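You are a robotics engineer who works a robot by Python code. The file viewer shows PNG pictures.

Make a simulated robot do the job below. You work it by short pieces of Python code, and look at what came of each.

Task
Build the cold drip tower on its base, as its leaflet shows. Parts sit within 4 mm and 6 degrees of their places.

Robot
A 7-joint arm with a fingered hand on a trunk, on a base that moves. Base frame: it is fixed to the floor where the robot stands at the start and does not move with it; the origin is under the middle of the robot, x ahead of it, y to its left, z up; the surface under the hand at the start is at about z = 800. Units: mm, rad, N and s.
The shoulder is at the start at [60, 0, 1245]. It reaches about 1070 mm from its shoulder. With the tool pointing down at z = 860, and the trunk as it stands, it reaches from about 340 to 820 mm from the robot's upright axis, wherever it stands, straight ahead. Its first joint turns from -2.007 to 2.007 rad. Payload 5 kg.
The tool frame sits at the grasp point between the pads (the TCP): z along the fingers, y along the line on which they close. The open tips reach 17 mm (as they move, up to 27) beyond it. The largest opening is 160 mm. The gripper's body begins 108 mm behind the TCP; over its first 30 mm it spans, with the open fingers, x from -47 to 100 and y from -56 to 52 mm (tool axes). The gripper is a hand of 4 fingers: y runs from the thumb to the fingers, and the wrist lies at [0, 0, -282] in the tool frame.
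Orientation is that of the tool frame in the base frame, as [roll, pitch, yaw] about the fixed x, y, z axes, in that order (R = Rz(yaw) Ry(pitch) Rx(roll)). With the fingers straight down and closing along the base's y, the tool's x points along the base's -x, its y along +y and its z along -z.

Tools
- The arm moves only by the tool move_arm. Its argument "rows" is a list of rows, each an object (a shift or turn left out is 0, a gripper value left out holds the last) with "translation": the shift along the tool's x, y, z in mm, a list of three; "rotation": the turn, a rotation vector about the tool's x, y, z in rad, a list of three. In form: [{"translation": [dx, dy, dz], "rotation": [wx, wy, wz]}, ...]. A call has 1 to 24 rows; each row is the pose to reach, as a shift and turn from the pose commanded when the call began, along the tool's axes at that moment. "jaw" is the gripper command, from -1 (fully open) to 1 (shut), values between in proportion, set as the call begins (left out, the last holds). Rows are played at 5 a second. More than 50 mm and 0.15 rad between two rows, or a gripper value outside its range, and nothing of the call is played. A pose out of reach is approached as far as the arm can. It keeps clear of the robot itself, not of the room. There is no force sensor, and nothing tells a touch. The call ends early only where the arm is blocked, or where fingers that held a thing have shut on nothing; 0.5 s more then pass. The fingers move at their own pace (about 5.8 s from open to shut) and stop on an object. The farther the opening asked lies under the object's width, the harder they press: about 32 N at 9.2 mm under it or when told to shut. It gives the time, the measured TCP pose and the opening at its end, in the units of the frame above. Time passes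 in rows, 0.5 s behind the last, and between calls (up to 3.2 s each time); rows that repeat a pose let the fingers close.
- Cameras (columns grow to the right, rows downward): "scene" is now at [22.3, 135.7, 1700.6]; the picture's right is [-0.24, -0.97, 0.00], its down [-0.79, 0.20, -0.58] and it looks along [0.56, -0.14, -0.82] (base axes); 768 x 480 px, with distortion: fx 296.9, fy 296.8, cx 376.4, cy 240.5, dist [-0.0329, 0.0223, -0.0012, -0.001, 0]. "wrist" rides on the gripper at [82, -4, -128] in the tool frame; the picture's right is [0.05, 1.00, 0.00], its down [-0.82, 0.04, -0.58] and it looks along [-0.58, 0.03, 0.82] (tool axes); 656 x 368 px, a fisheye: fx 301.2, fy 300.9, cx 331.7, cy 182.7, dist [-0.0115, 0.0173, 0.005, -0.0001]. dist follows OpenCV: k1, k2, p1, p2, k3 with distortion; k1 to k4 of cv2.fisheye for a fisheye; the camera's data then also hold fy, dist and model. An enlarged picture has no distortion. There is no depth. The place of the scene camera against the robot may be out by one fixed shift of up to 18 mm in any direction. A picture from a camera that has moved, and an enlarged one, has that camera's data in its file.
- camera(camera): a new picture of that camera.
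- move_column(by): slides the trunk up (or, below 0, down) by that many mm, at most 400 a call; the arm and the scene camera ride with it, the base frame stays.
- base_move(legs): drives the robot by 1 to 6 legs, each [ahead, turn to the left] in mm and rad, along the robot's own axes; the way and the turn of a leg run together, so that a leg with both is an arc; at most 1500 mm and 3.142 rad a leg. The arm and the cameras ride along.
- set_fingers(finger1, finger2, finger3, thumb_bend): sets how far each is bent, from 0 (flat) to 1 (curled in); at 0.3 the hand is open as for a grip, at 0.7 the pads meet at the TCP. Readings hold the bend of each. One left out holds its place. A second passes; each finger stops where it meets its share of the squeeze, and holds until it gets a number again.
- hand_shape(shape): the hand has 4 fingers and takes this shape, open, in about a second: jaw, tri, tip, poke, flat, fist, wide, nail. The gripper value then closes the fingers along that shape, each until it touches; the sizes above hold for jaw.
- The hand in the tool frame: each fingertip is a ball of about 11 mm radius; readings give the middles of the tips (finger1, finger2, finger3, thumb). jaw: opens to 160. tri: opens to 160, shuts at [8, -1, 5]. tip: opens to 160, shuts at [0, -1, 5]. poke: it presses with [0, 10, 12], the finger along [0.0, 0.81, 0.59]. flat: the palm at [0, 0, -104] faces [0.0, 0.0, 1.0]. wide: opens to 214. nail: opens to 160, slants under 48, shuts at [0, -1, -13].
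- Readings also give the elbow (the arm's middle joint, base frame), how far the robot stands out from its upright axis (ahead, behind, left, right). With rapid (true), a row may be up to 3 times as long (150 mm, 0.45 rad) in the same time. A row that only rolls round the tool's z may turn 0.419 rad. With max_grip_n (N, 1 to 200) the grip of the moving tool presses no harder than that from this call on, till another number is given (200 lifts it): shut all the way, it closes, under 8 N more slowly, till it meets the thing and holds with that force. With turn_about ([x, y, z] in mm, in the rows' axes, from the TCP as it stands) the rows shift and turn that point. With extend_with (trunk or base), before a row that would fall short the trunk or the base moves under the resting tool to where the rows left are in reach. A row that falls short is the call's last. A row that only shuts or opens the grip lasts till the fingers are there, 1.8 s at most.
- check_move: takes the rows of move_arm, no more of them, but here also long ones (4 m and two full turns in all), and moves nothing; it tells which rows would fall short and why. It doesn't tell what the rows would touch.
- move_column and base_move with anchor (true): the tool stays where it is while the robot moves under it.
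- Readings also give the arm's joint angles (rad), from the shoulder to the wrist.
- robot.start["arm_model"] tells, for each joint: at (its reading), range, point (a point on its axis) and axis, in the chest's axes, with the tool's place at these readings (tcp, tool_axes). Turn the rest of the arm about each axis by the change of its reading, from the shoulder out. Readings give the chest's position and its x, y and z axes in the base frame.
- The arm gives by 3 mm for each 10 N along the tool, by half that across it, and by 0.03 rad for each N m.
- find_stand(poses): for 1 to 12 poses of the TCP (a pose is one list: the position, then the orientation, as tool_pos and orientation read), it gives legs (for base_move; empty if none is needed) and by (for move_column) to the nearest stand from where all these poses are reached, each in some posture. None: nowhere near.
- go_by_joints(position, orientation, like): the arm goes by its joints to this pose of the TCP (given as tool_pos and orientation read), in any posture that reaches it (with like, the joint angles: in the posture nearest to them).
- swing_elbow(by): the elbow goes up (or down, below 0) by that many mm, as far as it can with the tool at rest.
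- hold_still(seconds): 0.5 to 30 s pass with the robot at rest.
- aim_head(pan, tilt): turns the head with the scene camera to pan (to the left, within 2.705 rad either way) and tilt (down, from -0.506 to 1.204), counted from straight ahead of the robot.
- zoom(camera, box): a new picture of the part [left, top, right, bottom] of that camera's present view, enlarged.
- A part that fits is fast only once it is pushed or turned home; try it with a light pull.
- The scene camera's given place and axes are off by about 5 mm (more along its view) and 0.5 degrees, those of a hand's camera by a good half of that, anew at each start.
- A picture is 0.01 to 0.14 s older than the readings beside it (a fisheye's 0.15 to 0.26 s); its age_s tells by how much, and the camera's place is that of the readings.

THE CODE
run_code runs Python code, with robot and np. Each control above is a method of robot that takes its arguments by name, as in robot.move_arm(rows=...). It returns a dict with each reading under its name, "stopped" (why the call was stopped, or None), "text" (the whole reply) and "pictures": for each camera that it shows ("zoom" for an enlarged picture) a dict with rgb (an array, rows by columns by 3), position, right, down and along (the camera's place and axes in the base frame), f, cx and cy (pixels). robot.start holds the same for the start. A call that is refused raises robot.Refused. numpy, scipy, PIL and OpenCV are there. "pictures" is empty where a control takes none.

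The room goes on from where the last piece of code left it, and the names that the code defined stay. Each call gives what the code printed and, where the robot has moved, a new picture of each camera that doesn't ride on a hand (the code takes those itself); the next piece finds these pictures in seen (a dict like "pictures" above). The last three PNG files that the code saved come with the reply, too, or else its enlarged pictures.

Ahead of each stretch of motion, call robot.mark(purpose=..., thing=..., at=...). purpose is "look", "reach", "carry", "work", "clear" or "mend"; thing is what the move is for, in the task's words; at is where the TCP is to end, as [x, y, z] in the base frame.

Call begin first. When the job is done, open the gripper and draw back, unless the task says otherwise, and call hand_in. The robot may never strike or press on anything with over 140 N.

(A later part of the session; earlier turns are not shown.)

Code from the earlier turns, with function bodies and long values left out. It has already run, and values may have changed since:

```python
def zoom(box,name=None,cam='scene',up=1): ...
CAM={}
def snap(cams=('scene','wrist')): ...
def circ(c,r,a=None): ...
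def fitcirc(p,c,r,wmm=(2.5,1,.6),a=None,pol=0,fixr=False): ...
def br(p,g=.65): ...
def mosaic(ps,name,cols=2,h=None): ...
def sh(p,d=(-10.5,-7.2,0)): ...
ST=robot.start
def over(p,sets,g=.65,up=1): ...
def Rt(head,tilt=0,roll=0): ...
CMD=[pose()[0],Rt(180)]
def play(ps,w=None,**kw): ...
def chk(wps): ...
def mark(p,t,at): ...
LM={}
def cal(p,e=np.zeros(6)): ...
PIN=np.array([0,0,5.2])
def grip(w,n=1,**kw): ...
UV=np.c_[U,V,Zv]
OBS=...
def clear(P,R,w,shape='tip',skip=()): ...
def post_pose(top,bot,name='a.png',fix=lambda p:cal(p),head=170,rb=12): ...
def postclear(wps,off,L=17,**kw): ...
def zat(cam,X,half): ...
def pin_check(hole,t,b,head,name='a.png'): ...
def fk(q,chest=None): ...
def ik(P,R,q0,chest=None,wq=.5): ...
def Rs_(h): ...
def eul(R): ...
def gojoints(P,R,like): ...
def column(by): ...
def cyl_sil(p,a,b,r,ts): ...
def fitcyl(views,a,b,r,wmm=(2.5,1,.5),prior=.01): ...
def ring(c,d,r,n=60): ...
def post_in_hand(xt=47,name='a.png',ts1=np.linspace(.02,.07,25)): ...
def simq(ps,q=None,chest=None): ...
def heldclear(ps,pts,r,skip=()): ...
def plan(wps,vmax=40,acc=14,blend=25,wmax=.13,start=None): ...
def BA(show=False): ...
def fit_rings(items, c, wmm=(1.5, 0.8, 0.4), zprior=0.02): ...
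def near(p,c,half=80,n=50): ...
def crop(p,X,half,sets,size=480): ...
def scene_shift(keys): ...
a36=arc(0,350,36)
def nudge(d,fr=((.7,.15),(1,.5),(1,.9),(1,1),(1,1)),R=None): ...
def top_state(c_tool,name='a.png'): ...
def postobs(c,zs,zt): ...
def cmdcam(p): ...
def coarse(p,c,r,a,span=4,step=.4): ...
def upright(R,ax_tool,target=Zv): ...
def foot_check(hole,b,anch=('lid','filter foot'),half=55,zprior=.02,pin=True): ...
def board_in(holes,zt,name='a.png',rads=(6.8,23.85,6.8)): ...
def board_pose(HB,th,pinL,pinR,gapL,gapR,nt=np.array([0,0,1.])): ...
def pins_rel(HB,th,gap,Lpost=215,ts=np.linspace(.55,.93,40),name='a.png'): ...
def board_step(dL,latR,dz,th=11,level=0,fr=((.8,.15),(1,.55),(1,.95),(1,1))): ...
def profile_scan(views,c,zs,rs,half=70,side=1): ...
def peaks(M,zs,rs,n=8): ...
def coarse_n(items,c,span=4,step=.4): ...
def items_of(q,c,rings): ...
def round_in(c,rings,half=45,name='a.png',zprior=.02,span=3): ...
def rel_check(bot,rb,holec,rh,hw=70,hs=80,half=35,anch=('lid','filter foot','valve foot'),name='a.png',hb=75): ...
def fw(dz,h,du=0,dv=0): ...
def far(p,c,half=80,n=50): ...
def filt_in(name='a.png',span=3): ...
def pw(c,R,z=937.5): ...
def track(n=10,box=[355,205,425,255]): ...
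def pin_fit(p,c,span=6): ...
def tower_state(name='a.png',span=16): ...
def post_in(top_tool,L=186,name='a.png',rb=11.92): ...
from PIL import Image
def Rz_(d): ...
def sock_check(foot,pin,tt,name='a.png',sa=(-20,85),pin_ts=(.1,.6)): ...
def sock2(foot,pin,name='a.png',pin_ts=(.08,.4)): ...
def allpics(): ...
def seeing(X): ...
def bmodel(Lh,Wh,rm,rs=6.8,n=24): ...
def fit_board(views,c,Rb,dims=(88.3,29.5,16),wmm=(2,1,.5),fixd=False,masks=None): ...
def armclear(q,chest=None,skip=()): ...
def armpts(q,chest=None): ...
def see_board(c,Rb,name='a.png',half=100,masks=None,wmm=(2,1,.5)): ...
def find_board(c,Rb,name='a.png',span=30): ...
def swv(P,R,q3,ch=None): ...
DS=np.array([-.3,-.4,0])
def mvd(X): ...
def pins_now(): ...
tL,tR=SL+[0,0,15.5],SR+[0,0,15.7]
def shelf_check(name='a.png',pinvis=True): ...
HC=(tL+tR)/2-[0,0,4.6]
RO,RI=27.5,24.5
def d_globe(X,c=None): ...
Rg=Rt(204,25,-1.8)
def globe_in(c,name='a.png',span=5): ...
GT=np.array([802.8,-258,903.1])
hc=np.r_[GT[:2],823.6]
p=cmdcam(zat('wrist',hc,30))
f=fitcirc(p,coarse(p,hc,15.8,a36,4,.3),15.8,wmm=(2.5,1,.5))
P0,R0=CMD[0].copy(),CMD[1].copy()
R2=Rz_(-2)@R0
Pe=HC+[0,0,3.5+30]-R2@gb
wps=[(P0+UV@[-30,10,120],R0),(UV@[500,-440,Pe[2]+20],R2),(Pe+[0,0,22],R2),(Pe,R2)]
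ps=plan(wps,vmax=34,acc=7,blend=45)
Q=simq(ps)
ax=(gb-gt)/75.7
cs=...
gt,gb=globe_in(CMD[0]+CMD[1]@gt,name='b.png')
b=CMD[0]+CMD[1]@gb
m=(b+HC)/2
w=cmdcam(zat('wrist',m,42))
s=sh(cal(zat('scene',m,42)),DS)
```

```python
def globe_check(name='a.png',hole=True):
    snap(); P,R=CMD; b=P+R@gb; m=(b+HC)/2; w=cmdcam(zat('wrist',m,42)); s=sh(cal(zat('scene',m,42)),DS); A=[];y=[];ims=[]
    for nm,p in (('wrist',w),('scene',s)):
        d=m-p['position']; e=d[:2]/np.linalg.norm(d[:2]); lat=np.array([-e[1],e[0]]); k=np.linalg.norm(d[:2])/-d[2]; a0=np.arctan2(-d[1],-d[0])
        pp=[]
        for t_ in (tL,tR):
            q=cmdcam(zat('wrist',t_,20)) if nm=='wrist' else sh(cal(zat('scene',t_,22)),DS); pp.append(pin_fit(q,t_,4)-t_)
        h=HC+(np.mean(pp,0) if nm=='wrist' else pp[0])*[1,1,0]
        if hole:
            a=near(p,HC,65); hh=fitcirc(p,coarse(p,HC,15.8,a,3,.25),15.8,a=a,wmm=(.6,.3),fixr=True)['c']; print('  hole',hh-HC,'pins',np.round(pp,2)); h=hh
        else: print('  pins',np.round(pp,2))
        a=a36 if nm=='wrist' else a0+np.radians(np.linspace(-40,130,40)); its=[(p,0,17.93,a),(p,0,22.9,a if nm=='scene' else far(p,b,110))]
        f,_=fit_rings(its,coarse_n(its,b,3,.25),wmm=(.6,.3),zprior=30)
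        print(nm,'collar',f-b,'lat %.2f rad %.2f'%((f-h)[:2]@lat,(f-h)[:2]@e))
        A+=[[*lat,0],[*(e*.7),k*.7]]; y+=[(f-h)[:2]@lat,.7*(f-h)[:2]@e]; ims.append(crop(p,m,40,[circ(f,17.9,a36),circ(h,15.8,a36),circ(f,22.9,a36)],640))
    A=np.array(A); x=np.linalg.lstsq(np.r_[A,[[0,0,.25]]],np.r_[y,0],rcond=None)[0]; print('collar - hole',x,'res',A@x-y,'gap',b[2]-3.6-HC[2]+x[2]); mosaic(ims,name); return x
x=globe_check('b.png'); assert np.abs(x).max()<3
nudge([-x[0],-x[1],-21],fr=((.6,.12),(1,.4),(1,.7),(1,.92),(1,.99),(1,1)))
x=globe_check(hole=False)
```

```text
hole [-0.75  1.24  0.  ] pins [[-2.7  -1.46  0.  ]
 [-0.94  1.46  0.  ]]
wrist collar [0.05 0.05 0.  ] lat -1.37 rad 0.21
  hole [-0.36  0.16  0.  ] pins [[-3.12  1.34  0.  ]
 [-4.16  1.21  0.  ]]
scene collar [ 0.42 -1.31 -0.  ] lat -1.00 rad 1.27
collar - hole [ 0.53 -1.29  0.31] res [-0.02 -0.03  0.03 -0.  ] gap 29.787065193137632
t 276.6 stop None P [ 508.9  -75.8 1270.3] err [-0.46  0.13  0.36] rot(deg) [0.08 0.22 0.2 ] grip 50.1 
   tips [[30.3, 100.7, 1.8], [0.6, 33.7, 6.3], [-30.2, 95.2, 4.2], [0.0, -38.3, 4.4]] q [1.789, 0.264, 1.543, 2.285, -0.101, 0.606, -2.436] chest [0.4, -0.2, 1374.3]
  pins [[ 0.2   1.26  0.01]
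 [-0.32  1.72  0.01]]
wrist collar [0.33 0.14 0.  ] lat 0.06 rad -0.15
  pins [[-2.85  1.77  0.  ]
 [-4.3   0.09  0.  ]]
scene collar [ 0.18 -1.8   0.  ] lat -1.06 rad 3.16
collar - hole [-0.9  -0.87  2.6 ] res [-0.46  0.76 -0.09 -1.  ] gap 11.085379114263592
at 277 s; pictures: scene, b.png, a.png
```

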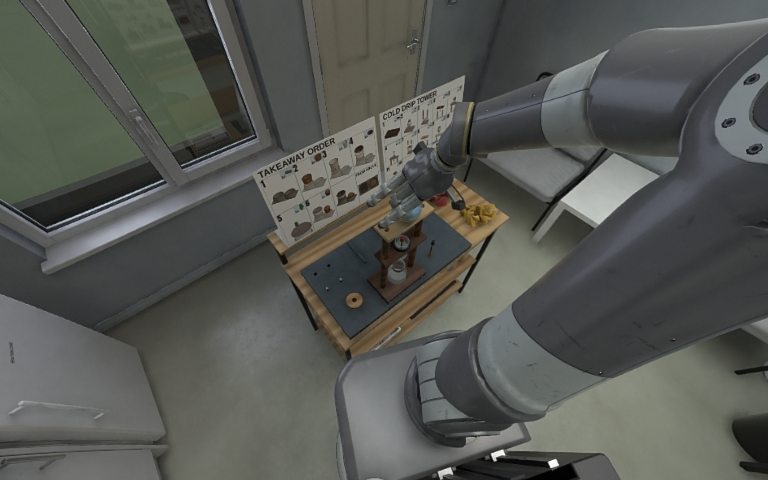

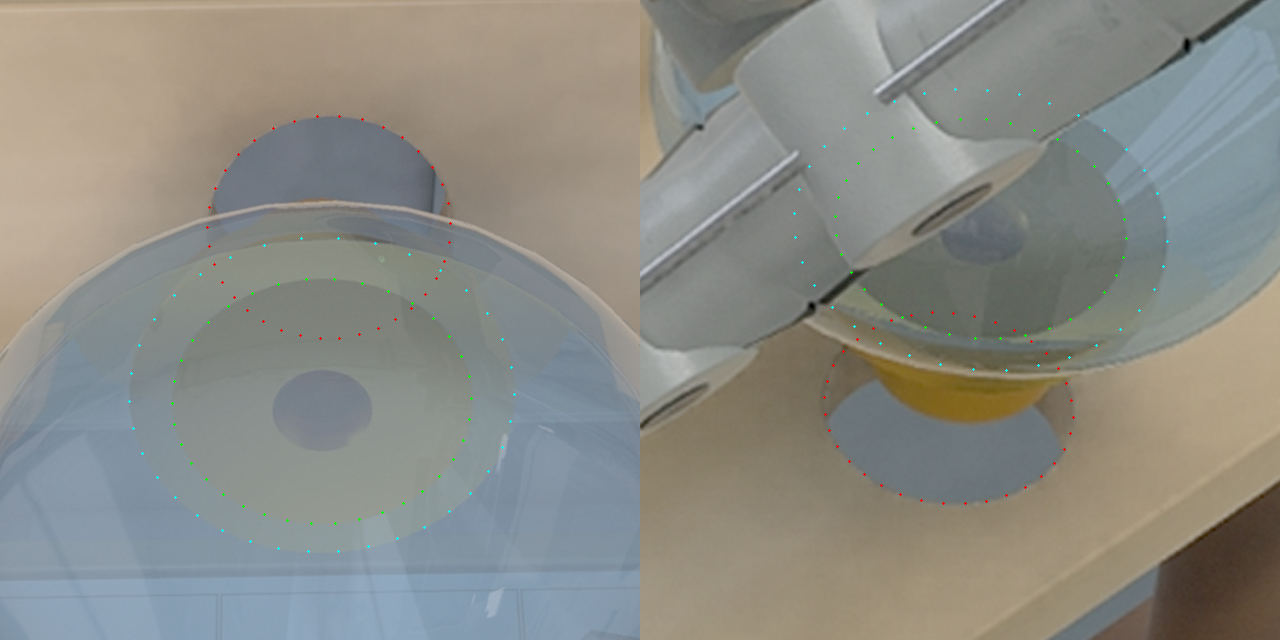

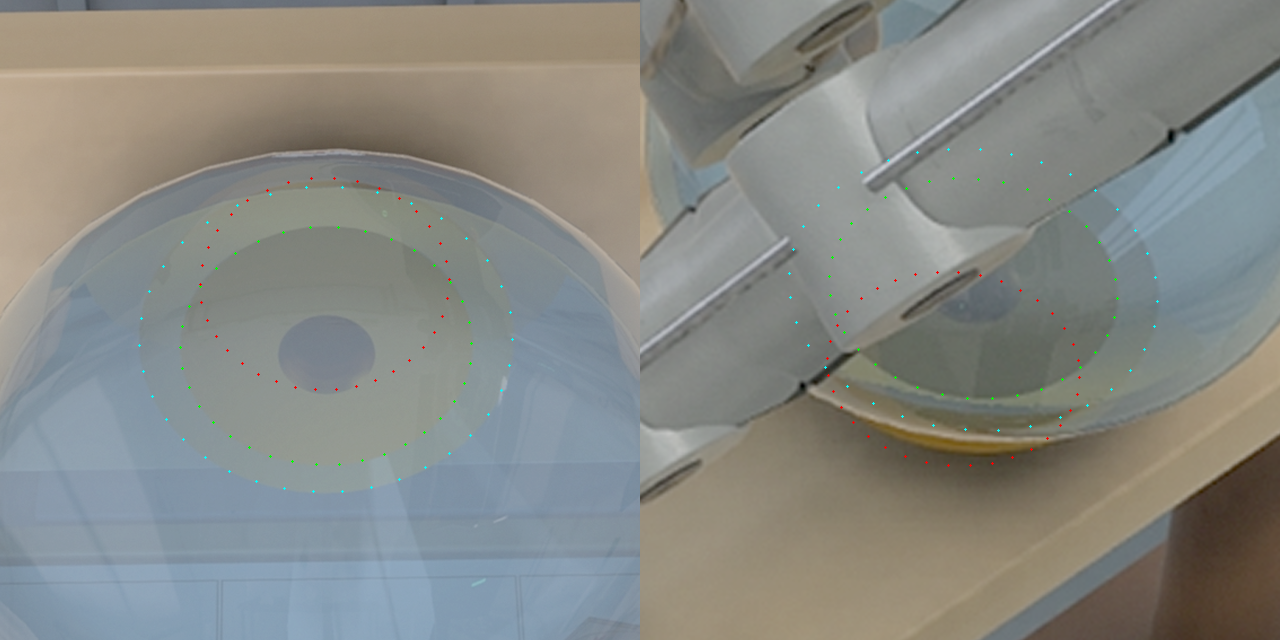

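```python
gt0,gb0=gt.copy(),gb.copy()
nudge([0,.3,-8.9],fr=((1,.25),(1,.6),(1,.85),(1,.97),(1,1),(1,1)))
gt,gb=globe_in(CMD[0]+CMD[1]@gt0,name='b.png'); print(gt-gt0,gb-gb0)
x=globe_check(hole=False)
```

```text
t 277.8 stop None P [ 509.5  -76.1 1262.4] err [ 0.14 -0.47  1.36] rot(deg) [-0.1   0.09 -0.01] grip 50.1 
   tips [[30.3, 100.7, 1.8], [0.6, 33.7, 6.3], [-30.2, 95.2, 4.2], [0.0, -38.3, 4.4]] q [1.737, 0.272, 1.492, 2.295, -0.106, 0.576, -2.421] chest [0.3, -0.2, 1374.4]
rim [ 510.64  -75.42 1264.97] in tool [-2.81 -0.17 -3.03] pinch off [-0.7  -0.76  8.64] at given z [-0.14 -0.42  8.24] rim - collar [ 0.07 -0.15 75.7 ] collar in tool [29.18 -2.38 65.54] 17.95
[ 0.25 -0.02 -0.57] [-0.23  0.   -0.34]
  pins [[-0.27  0.26  0.  ]
 [-1.02  1.55  0.  ]]
wrist collar [ 0.   -0.02  0.  ] lat 0.59 rad 0.45
  pins [[-3.22  1.05  0.  ]
 [-3.97 -0.05  0.  ]]
scene collar [ 0.37 -1.61  0.  ] lat 0.32 rad 3.25
collar - hole [0.04 0.15 1.98] res [-0.47  0.92 -0.16 -1.11] gap 1.970806765219714
at 278 s; pictures: scene, b.png, a.png
```

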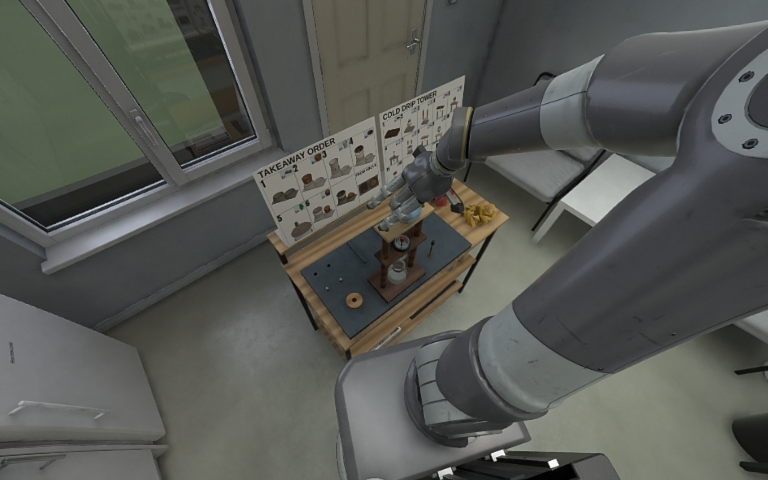

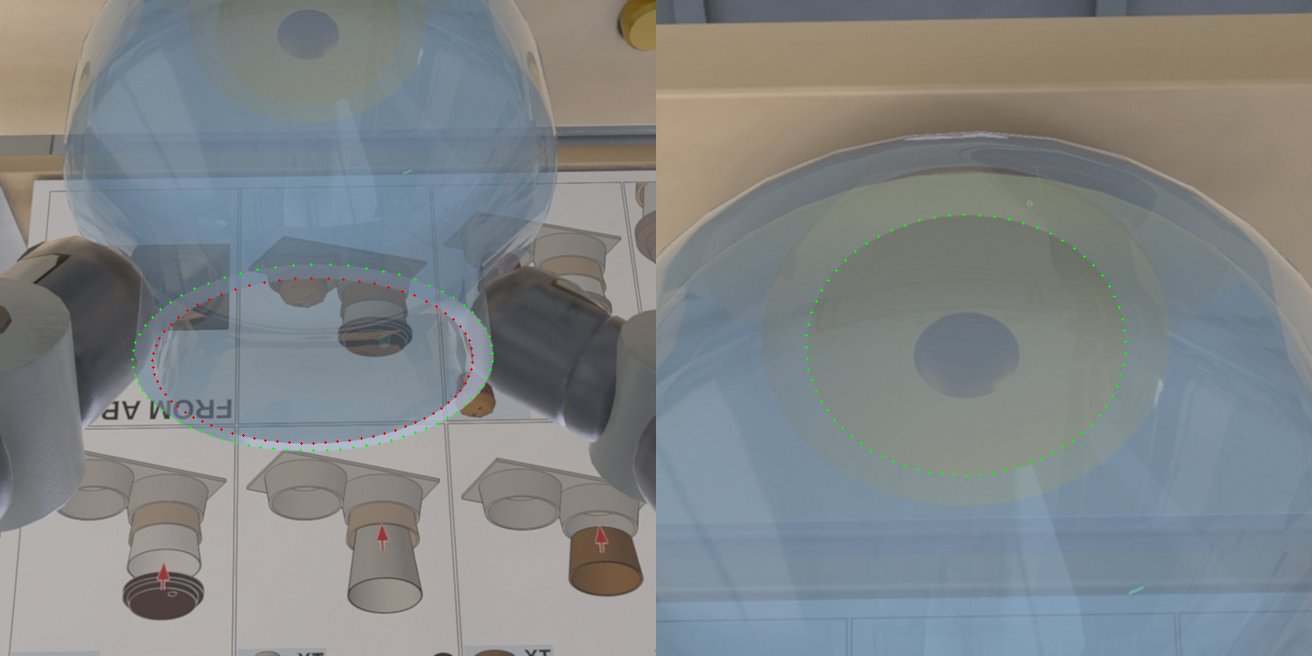

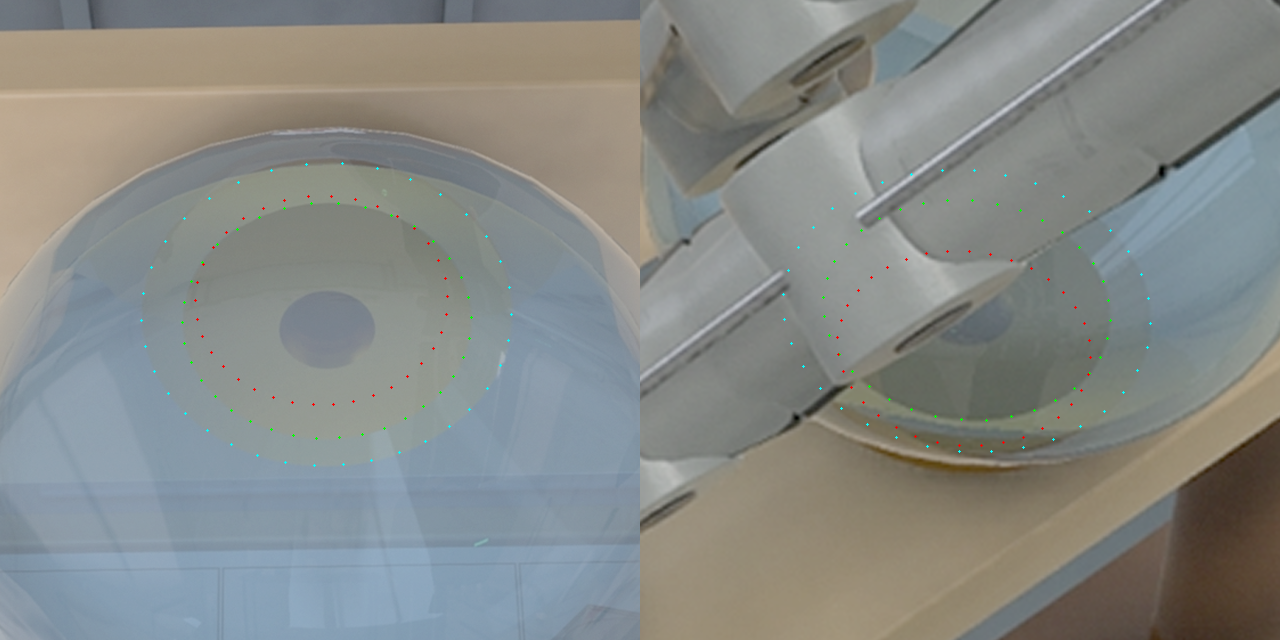

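```python
nudge([0,0,-1],fr=((1,.8),(1,1)))
gt,gb=globe_in(CMD[0]+CMD[1]@gt0,name='b.png'); print(gt-gt0,gb-gb0)
mark('clear','globe',CMD[0]+[0,0,40])
grip(72,n=2)
gt,gb=globe_in(CMD[0]+CMD[1]@gt0,name='b.png'); print(gt-gt0,gb-gb0)
Image.fromarray(CAM['wrist']['rgb']).resize((1312,736)).save('a.png')
```

```text
t 278.3 stop None P [ 509.6  -76.2 1262.2] err [ 0.24 -0.57  2.16] rot(deg) [-0.1   0.09 -0.01] grip 50.1 
   tips [[30.3, 100.7, 1.8], [0.6, 33.7, 6.3], [-30.2, 95.2, 4.2], [0.0, -38.3, 4.4]] q [1.735, 0.272, 1.489, 2.295, -0.106, 0.574, -2.421] chest [0.3, -0.2, 1374.4]
rim [ 510.37  -75.56 1264.27] in tool [-2.66 -0.18 -3.43] pinch off [-0.97 -0.89  8.94] at given z [ 0.06 -0.18  8.23] rim - collar [-0.07 -0.26 75.7 ] collar in tool [29.17 -2.35 65.22] 17.93
[ 0.4  -0.03 -0.97] [-0.24  0.04 -0.66]
t 279.9 stop None P [ 510.1  -75.6 1262. ] err [0.74 0.03 1.96] rot(deg) [-0.01  0.31  0.12] grip 71.6 
   tips [[30.0, 124.0, -14.1], [0.0, 45.5, 5.9], [-29.3, 124.8, -15.6], [0.1, -49.7, 2.8]] q [1.731, 0.274, 1.485, 2.297, -0.108, 0.574, -2.419] chest [0.5, -0.2, 1374.3]
rim [ 510.42  -75.49 1265.28] in tool [-3.15 -0.11 -4.32] pinch off [-0.92 -0.82  9.95] at given z [1.12 0.73 8.23] rim - collar [-0.08 -0.22 75.7 ] collar in tool [28.69 -2.31 64.33] 17.92
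[-0.09  0.04 -1.85] [-0.72  0.07 -1.55]
at 280 s; pictures: scene, b.png, a.png
```

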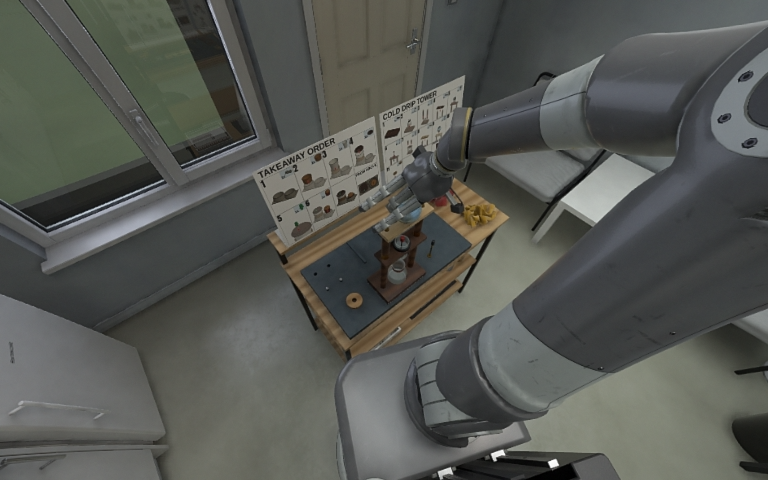

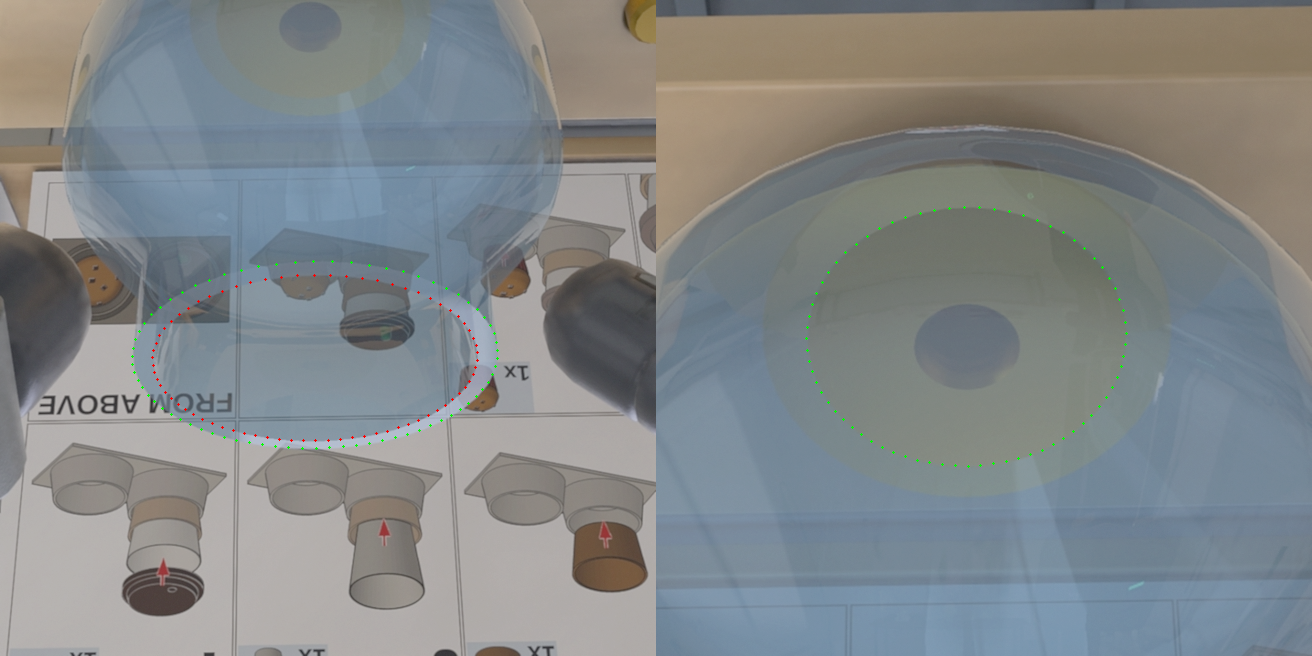

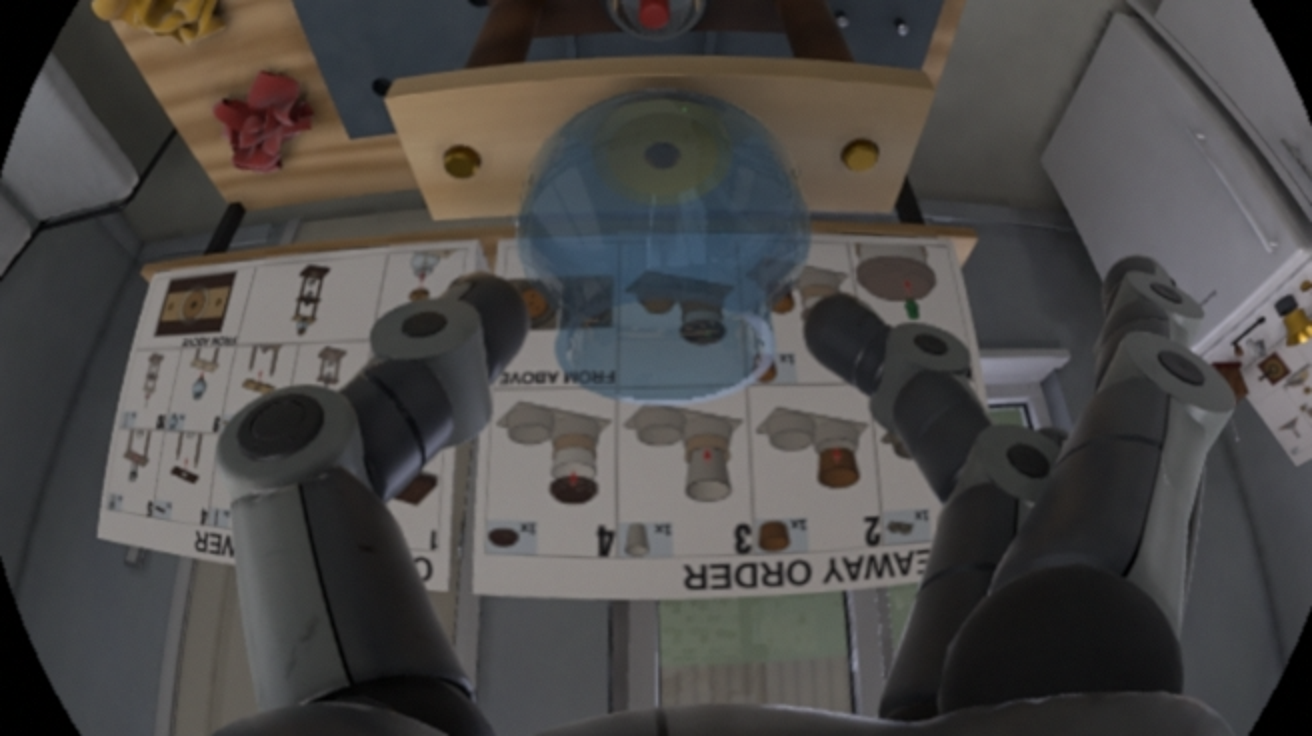

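```python
GC=np.array([510.9,-76.7,1189.3]); GT=GC+[0,0,75.7]
OBS['globe2']=lambda X:d_globe(X,GT)
ims=[]
for b in ([52,170,100,218],[130,125,180,175],[190,120,240,170]):
    p=zoom(b,cam='wrist'); ims.append(Image.fromarray(br(p,.7)).rotate(180))
VF=LM['valve foot']; s=sh(cal(zat('scene',VF+[0,0,50],60)),DS)
mosaic(ims+[over(s,[circ(VF,8.45,a36),circ(VF+[0,0,100.5],7,a36)])],'a.png',cols=2)
VT=VF+[0,0,100.5]
for h in (115,135,160,180,205,230,260,295):
    for tl in (0,12,22):
        R=Rt(h,tl,-3); P=VT-[0,0,9]-R@PIN; print(h,tl,clear(P,R,30,'tip',('valve','foam')),min(clear(P+[0,0,z],R,30,'tip',('valve','foam')) for z in range(0,400,15)))
```

```text
115 0 (-16.0, 'shelf1') (-18.3, 'shelf2')
115 12 (-35.4, 'shelf2') (-35.4, 'shelf2')
115 22 (-63.5, 'shelf2') (-63.5, 'shelf2')
135 0 (-3.9, 'shelf1') (-4.1, 'shelf2')
135 12 (-26.2, 'shelf2') (-26.2, 'shelf2')
135 22 (-35.0, 'shelf2') (-35.0, 'shelf2')
160 0 (6.1, 'postR') (-12.6, 'shelf1')
160 12 (-8.8, 'postR') (-18.6, 'shelf2')
160 22 (-19.5, 'postR') (-19.8, 'shelf2')
180 0 (-18.0, 'postR') (-18.0, 'postR')
180 12 (-20.4, 'sR') (-20.4, 'sR')
180 22 (-19.1, 'postR') (-19.1, 'postR')
205 0 (-5.9, 'postR') (-16.8, 'shelf1')
205 12 (-15.1, 'postR') (-18.3, 'shelf1')
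205 22 (-21.8, 'sR') (-21.8, 'sR')
230 0 (-11.7, 'sR') (-16.8, 'shelf1')
230 12 (-5.1, 'sR') (-17.9, 'shelf2')
230 22 (-2.0, 'sR') (-16.1, 'shelf1')
260 0 (19.8, 'shelf1') (2.5, 'shelf1')
260 12 (35.2, 'shelf1') (17.4, 'shelf1')
260 22 (44.6, 'shelf1') (23.8, 'shelf1')
295 0 (23.6, 'shelf2') (23.6, 'shelf2')
295 12 (57.2, 'shelf1') (57.2, 'shelf1')
295 22 (79.7, 'postR') (67.6, 'shelf1')
at 280 s; pictures: a.png
```

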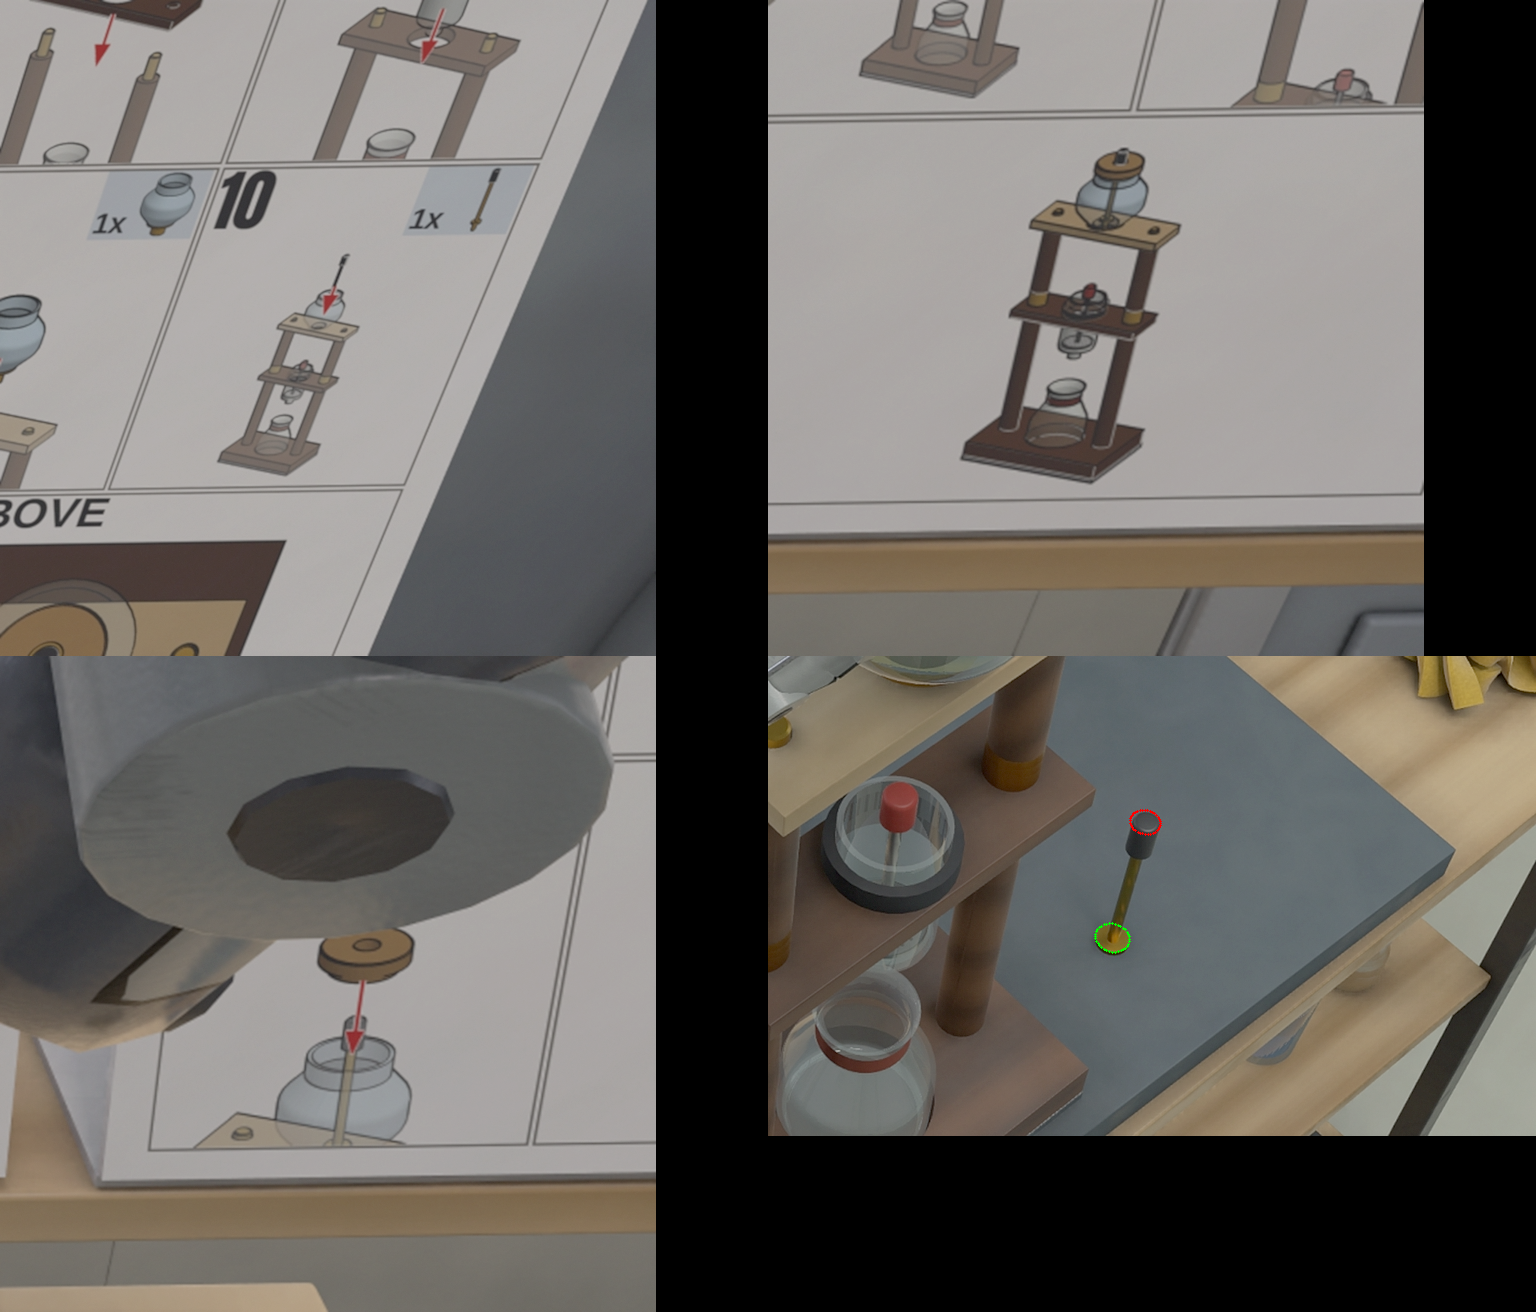

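```python
P0,R0=CMD[0].copy(),CMD[1].copy()
def vpath(h,tl):
    R=Rt(h,tl,-3.2); P=VT-[0,0,9]-R@PIN
    return [(P0+[-8,-4,45],R0),(P+UV@[0,-25,380],Rt((h+202)/2+12,tl,-3)),(P+UV@[0,-28,130],R),(P+[0,0,50],R),(P+[0,0,26],R)],P,R
for h,tl in ((250,20),(250,28),(258,16),(258,24),(268,16),(268,24)):
    wps,P,R=vpath(h,tl); ps=plan(wps,vmax=42,acc=12,blend=35,wmax=.14)+[(P,R)]; Q=simq(ps)
    print(h,tl,len(ps),min(clear(*p,max(30,72-5*i),'tip',('valve','foam')) for i,p in enumerate(ps[2:])),min(armclear(q_[:7]) for q_ in Q),Q[-1].round(2),np.round(fk(Q[-1,:7])[2][3]),'maxstep',np.abs(np.diff(Q[:,:7],axis=0)).max().round(2),Q[:,7].max().round(2)); chk(wps)
```

```text
250 20 20 (11.4, 'shelf2') (90.5, 'shelf2') [ 1.31  1.57  1.13  1.57 -1.57  1.15 -2.95 12.8 ] [ 195. -365. 1356.] maxstep 0.53 21.65
would fall short: row 3, 4, 5 (row 3: joint 7 at its end (1 is at the shoulder); short by 237.0 mm and 0.209 rad; another posture of the arm reaches the last pose; with extend_with the robot looks for a place from which the rows are in reach)
fingertips at the last pose, as now bent (base frame): [[451.0, -224.0, 957.0], [536.0, -217.0, 944.0], [471.0, -171.0, 978.0], [625.0, -250.0, 941.0]]
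250 28 20 (13.1, 'shelf2') (100.3, 'shelf2') [ 1.39  1.64  1.18  1.6  -1.57  1.13 -2.95 26.79] [ 165. -372. 1331.] maxstep 0.53 34.68
would fall short: row 3, 4, 5 (row 3: joint 7 at its end (1 is at the shoulder); short by 248.0 mm and 0.244 rad; another posture of the arm reaches the last pose; with extend_with the robot looks for a place from which the rows are in reach)
fingertips at the last pose, as now bent (base frame): [[451.0, -224.0, 952.0], [536.0, -217.0, 944.0], [469.0, -175.0, 981.0], [625.0, -251.0, 941.0]]
258 16 21 (21.4, 'shelf1') (63.7, 'shelf2') [ 1.24  1.48  1.05  1.61 -1.57  1.1  -2.95 21.67] [ 220. -354. 1388.] maxstep 0.7 32.52
would fall short: row 2, 3, 4, 5 (row 2: joint 7 at its end (1 is at the shoulder); short by 14.0 mm and 0.052 rad; another posture of the arm reaches the last pose; with extend_with the robot looks for a place from which the rows are in reach)
fingertips at the last pose, as now bent (base frame): [[451.0, -241.0, 959.0], [534.0, -224.0, 944.0], [463.0, -185.0, 977.0], [627.0, -244.0, 941.0]]
258 24 20 (21.8, 'shelf2') (72.5, 'shelf2') [ 1.32  1.55  1.11  1.64 -1.57  1.09 -2.95 35.52] [ 192. -366. 1365.] maxstep 0.47 46.51
would fall short: row 2, 3, 4, 5 (row 2: joint 7 at its end (1 is at the shoulder); short by 14.0 mm and 0.052 rad; another posture of the arm reaches the last pose; with extend_with the robot looks for a place from which the rows are in reach)
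fingertips at the last pose, as now bent (base frame): [[451.0, -242.0, 954.0], [534.0, -223.0, 944.0], [463.0, -189.0, 980.0], [627.0, -244.0, 941.0]]
268 16 21 (23.3, 'globe2') (35.7, 'shelf2') [ 1.19  1.41  0.98  1.68 -1.57  1.01 -2.95 39.41] [ 235. -345. 1415.] maxstep 0.67 50.15
would fall short: row 2, 3, 4, 5 (row 2: joint 7 at its end (1 is at the shoulder); short by 27.0 mm and 0.105 rad; another posture of the arm reaches the last pose; with extend_with the robot looks for a place from which the rows are in reach)
fingertips at the last pose, as now bent (base frame): [[455.0, -263.0, 959.0], [533.0, -232.0, 944.0], [457.0, -206.0, 977.0], [628.0, -235.0, 941.0]]
268 24 21 (23.4, 'globe2') (43.9, 'shelf2') [ 1.26  1.47  1.04  1.7  -1.57  1.01 -2.95 55.26] [ 210. -359. 1393.] maxstep 0.63 67.58
would fall short: row 2, 3, 4, 5 (row 2: joint 7 at its end (1 is at the shoulder); short by 26.0 mm and 0.122 rad; another posture of the arm reaches the last pose; with extend_with the robot looks for a place from which the rows are in reach)
fingertips at the last pose, as now bent (base frame): [[454.0, -264.0, 954.0], [533.0, -231.0, 944.0], [457.0, -210.0, 980.0], [628.0, -235.0, 941.0]]
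at 280 s; pictures: scene
```

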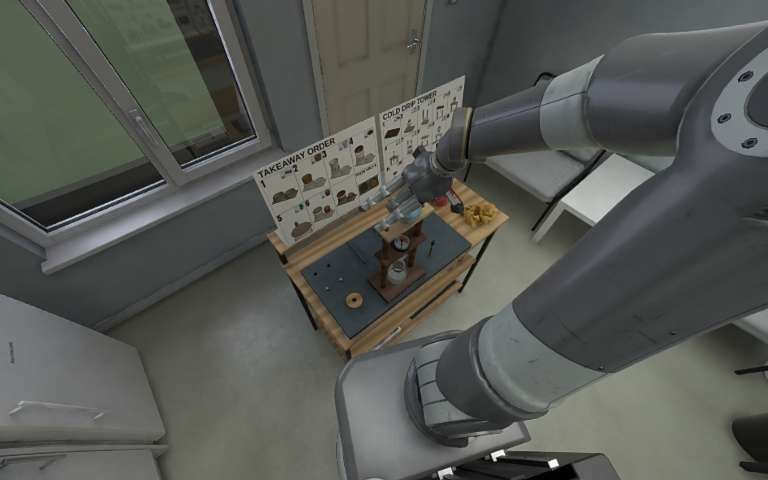

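```python
res_=[]
for h in list(range(60,245,10)):
    for tl in (-35,-25,-15,15,25,35,45,55):
        R=Rt(h,tl,-3.2*np.cos(np.radians(tl))); P=VT-[0,0,9]-R@PIN
        c=min(clear(P+[0,0,z],R,28,'tip',('valve',)) for z in (0,12,24))
        if c[0]>14:
            Q=simq(plan([(P+UV@[0,-80,380],R),(P,R)],vmax=80,acc=80,wmax=.3)); res_.append((h,tl,c,armclear(Q[-1,:7]),Q[-1].round(2)))
for x in res_: print(x)
for h in (190,200,210,220):
    R=Rt(h,22,-3); P=VT-[0,0,9]-R@PIN; print('jaw',h,clear(P,R,28,'jaw',('valve',)))
```

```text
(60, -35, (56.9, 'postR'), (153.0, 'shelf2'), array([ 1.08,  1.24,  0.49,  1.57,  0.07,  0.66, -0.74,  0.  ]))
(60, -25, (45.0, 'shelf1'), (110.6, 'shelf2'), array([ 0.98,  1.16,  0.44,  1.64, -0.06,  0.53, -0.47,  0.  ]))
(60, -15, (27.8, 'shelf1'), (68.7, 'shelf2'), array([ 0.84,  1.09,  0.36,  1.68, -0.25,  0.45, -0.14,  0.  ]))
(70, -35, (62.3, 'postR'), (164.0, 'shelf2'), array([ 1.04,  1.27,  0.48,  1.46, -0.07,  0.83, -0.83,  0.  ]))
(70, -25, (43.9, 'shelf1'), (121.0, 'shelf2'), array([ 0.97,  1.18,  0.45,  1.56, -0.16,  0.67, -0.6 ,  0.  ]))
(70, -15, (23.5, 'shelf1'), (77.6, 'shelf2'), array([ 0.85,  1.11,  0.39,  1.63, -0.31,  0.55, -0.31,  0.  ]))
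(80, -35, (65.8, 'shelf1'), (173.7, 'shelf2'), array([ 1.  ,  1.31,  0.49,  1.35, -0.21,  1.  , -0.94,  0.  ]))
(80, -25, (43.4, 'shelf1'), (130.1, 'shelf2'), array([ 0.95,  1.22,  0.46,  1.48, -0.27,  0.8 , -0.73,  0.  ]))
(80, -15, (20.4, 'shelf1'), (85.4, 'shelf2'), array([ 0.86,  1.13,  0.41,  1.58, -0.38,  0.64, -0.47,  0.  ]))
(90, -35, (68.1, 'shelf1'), (177.1, 'shelf2'), array([ 0.96,  1.36,  0.5 ,  1.23, -0.35,  1.17, -1.06,  0.  ]))
(90, -25, (43.5, 'shelf1'), (137.9, 'shelf2'), array([ 0.93,  1.25,  0.48,  1.4 , -0.38,  0.93, -0.86,  0.  ]))
(90, -15, (18.6, 'shelf1'), (92.2, 'shelf2'), array([ 0.86,  1.16,  0.43,  1.53, -0.46,  0.73, -0.62,  0.  ]))
(100, -35, (69.6, 'foam'), (172.0, 'shelf2'), array([ 0.92,  1.4 ,  0.52,  1.12, -0.49,  1.33, -1.19,  0.  ]))
(100, -25, (44.3, 'shelf1'), (144.3, 'shelf2'), array([ 0.91,  1.29,  0.5 ,  1.32, -0.49,  1.06, -1.  ,  0.  ]))
(100, -15, (18.0, 'shelf1'), (97.9, 'shelf2'), array([ 0.86,  1.18,  0.46,  1.48, -0.53,  0.82, -0.77,  0.  ]))
(110, -35, (69.6, 'foam'), (162.5, 'shelf2'), array([ 0.87,  1.45,  0.54,  1.  , -0.63,  1.49, -1.34,  0.  ]))
(110, -25, (45.7, 'shelf1'), (143.3, 'shelf2'), array([ 0.88,  1.32,  0.52,  1.24, -0.59,  1.18, -1.14,  0.  ]))
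(110, -15, (18.7, 'shelf1'), (102.5, 'shelf2'), array([ 0.85,  1.21,  0.48,  1.44, -0.61,  0.9 , -0.92,  0.  ]))
(120, -35, (69.6, 'foam'), (148.9, 'shelf2'), array([ 0.81,  1.5 ,  0.55,  0.89, -0.76,  1.64, -1.5 ,  0.  ]))
(120, -25, (47.7, 'shelf1'), (138.6, 'shelf2'), array([ 0.85,  1.35,  0.53,  1.18, -0.69,  1.28, -1.28,  0.  ]))
(120, -15, (20.6, 'shelf1'), (105.2, 'shelf2'), array([ 0.84,  1.23,  0.5 ,  1.4 , -0.68,  0.98, -1.07,  0.  ]))
(130, -35, (66.3, 'shelf1'), (130.1, 'shelf2'), array([ 0.73,  1.52,  0.48,  0.79, -0.81,  1.76, -1.69,  0.  ]))
(130, -25, (50.2, 'shelf1'), (132.2, 'shelf2'), array([ 0.81,  1.37,  0.55,  1.12, -0.79,  1.38, -1.43,  0.  ]))
(130, -15, (23.7, 'shelf1'), (105.5, 'shelf2'), array([ 0.83,  1.25,  0.52,  1.36, -0.76,  1.05, -1.22,  0.  ]))
(140, -35, (54.9, 'shelf1'), (107.7, 'shelf2'), array([ 0.64,  1.54,  0.39,  0.7 , -0.82,  1.85, -1.89,  0.  ]))
(140, -25, (41.8, 'shelf1'), (124.2, 'shelf2'), array([ 0.78,  1.39,  0.55,  1.07, -0.88,  1.45, -1.57,  0.  ]))
(140, -15, (28.5, 'shelf1'), (103.6, 'shelf2'), array([ 0.81,  1.26,  0.54,  1.33, -0.83,  1.11, -1.36,  0.  ]))
(150, -35, (41.0, 'postR'), (85.7, 'globe2'), array([ 0.55,  1.56,  0.28,  0.65, -0.82,  1.91, -2.07,  0.  ]))
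(150, -25, (30.8, 'shelf1'), (115.7, 'shelf2'), array([ 0.74,  1.41,  0.56,  1.04, -0.96,  1.51, -1.71,  0.  ]))
(150, -15, (17.3, 'shelf1'), (99.5, 'shelf2'), array([ 0.8 ,  1.28,  0.55,  1.31, -0.9 ,  1.16, -1.5 ,  0.  ]))
(160, -35, (24.2, 'postR'), (72.4, 'globe2'), array([ 0.53,  1.57,  0.36,  0.62, -0.99,  1.95, -2.18,  0.  ]))
(160, -25, (18.4, 'shelf1'), (106.7, 'shelf2'), array([ 0.71,  1.41,  0.56,  1.03, -1.04,  1.55, -1.84,  0.  ]))
(240, 35, (18.4, 'sR'), (136.3, 'shelf2'), array([ 1.51,  1.78,  1.27,  1.59, -1.57,  1.13, -2.95, 16.49]))
(240, 45, (21.6, 'sR'), (148.7, 'shelf2'), array([ 1.6 ,  1.88,  1.31,  1.63, -1.57,  1.1 , -2.95, 35.53]))
(240, 55, (25.6, 'sR'), (160.6, 'shelf2'), array([ 1.68,  1.98,  1.34,  1.66, -1.57,  1.08, -2.95, 54.95]))
jaw 190 (19.6, 'postR')
jaw 200 (22.1, 'postR')
jaw 210 (21.5, 'postR')
jaw 220 (23.0, 'postR')
at 280 s; pictures: none, as the robot has not moved
```

```python
Rv=Rt(108,-17,-3.2); Pv=VT-[0,0,9]-Rv@PIN
wps=[(P0+[-8,-4,50],R0),(Pv+UV@[-10,-60,385],Rt(150,2,-3)),(Pv+UV@[0,-50,250],Rt(116,-14,-3)),(Pv+UV@[0,-22,110],Rv),(Pv+[0,0,48],Rv),(Pv+[0,0,26],Rv)]
ps=plan(wps,vmax=42,acc=12,blend=35,wmax=.14); Q=simq(ps+[(Pv,Rv)]); fine=plan(wps,vmax=10,acc=10,blend=35,wmax=.04)
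cs=(min(clear(*p,60,'tip',('valve','globe2')) for p in fine),min(clear(*p,max(28,72-27*max(0,(i+1)*.2+.1)),'tip',('valve',)) for i,p in enumerate(ps)),min(armclear(q_[:7]) for q_ in Q)); print(len(ps),cs,Q[-1].round(2)); chk(wps)
print([clear(*p,max(28,72-27*max(0,(i+1)*.2+.1)),'tip',('valve',)) for i,p in enumerate(ps[:5])])
```

```text
23 ((28.5, 'sR'), (2.9, 'globe2'), (111.1, 'shelf2')) [ 0.96  1.28  0.64  1.41 -0.82  0.99 -0.82  0.  ]
every row is in reach
fingertips at the last pose, as now bent (base frame): [[688.0, -174.0, 976.0], [623.0, -219.0, 944.0], [708.0, -228.0, 960.0], [533.0, -249.0, 941.0]]
[(2.9, 'globe2'), (7.6, 'globe2'), (25.3, 'globe2'), (36.8, 'globe2'), (26.9, 'globe2')]
at 280 s; pictures: scene
```

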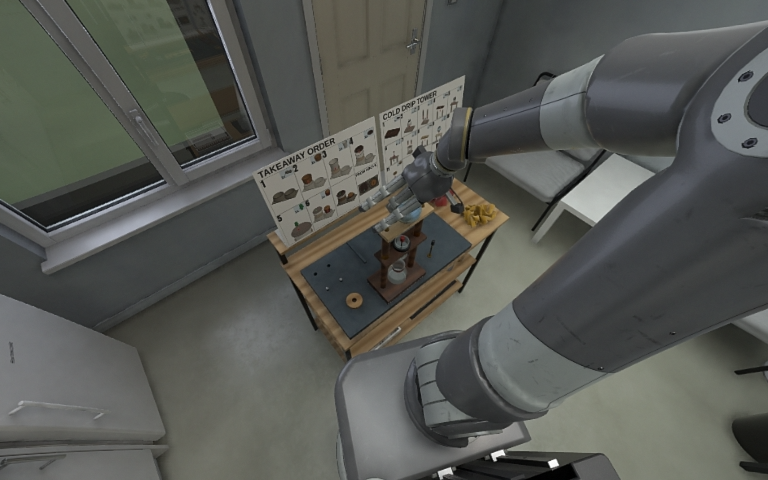

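```python
mark('clear','globe',P0+[-8,-4,52])
play([(P0+np.array([-8,-4,52])*f*[f,f,1],R0) for f in (.2,.55,.85,1)])
mark('reach','valve rod',Pv)
ps=plan(wps[1:],vmax=42,acc=12,blend=35,wmax=.14); print(len(ps),min(clear(*p,50,'tip',('valve',)) for p in ps))
r=play(ps,w=28,max_grip_n=12)
snap(); w=cmdcam(zat('wrist',VT-[0,0,30],30)); s=sh(cal(zat('scene',VF+[0,0,50],60)),DS)
mosaic([over(w,[circ(VF,8.45,a36),circ(VT,7,a36),circ(VT-[0,0,20],7,a36)]),over(s,[circ(VF,8.45,a36),circ(VT,7,a36)])],'a.png')
```

```text
t 281.3 stop None P [ 501.6  -81.  1312.7] err [ 0.24 -1.37  0.66] rot(deg) [-0.12  0.15 -0.07] grip 71.7 
   tips [[30.1, 124.3, -14.8], [0.0, 45.5, 5.9], [-29.3, 124.8, -15.6], [0.1, -49.7, 2.8]] q [1.958, 0.456, 1.812, 2.244, -0.499, 0.775, -2.149] chest [0.5, -0.5, 1374.0]
22 (28.4, 'globe2')
t 286.2 stop None P [ 579.1 -234.9  947.4] err [ 0.17 -0.14  0.22] rot(deg) [-0.03  0.04 -0.1 ] grip 28.3 
   tips [[29.6, 122.8, -12.7], [-0.4, 24.3, 5.5], [-29.3, 124.8, -15.6], [0.3, -27.6, 4.3]] q [0.932, 1.206, 0.588, 1.44, -0.712, 0.99, -0.874] chest [-0.4, 1.1, 1375.4]
at 286 s; pictures: scene, a.png
```

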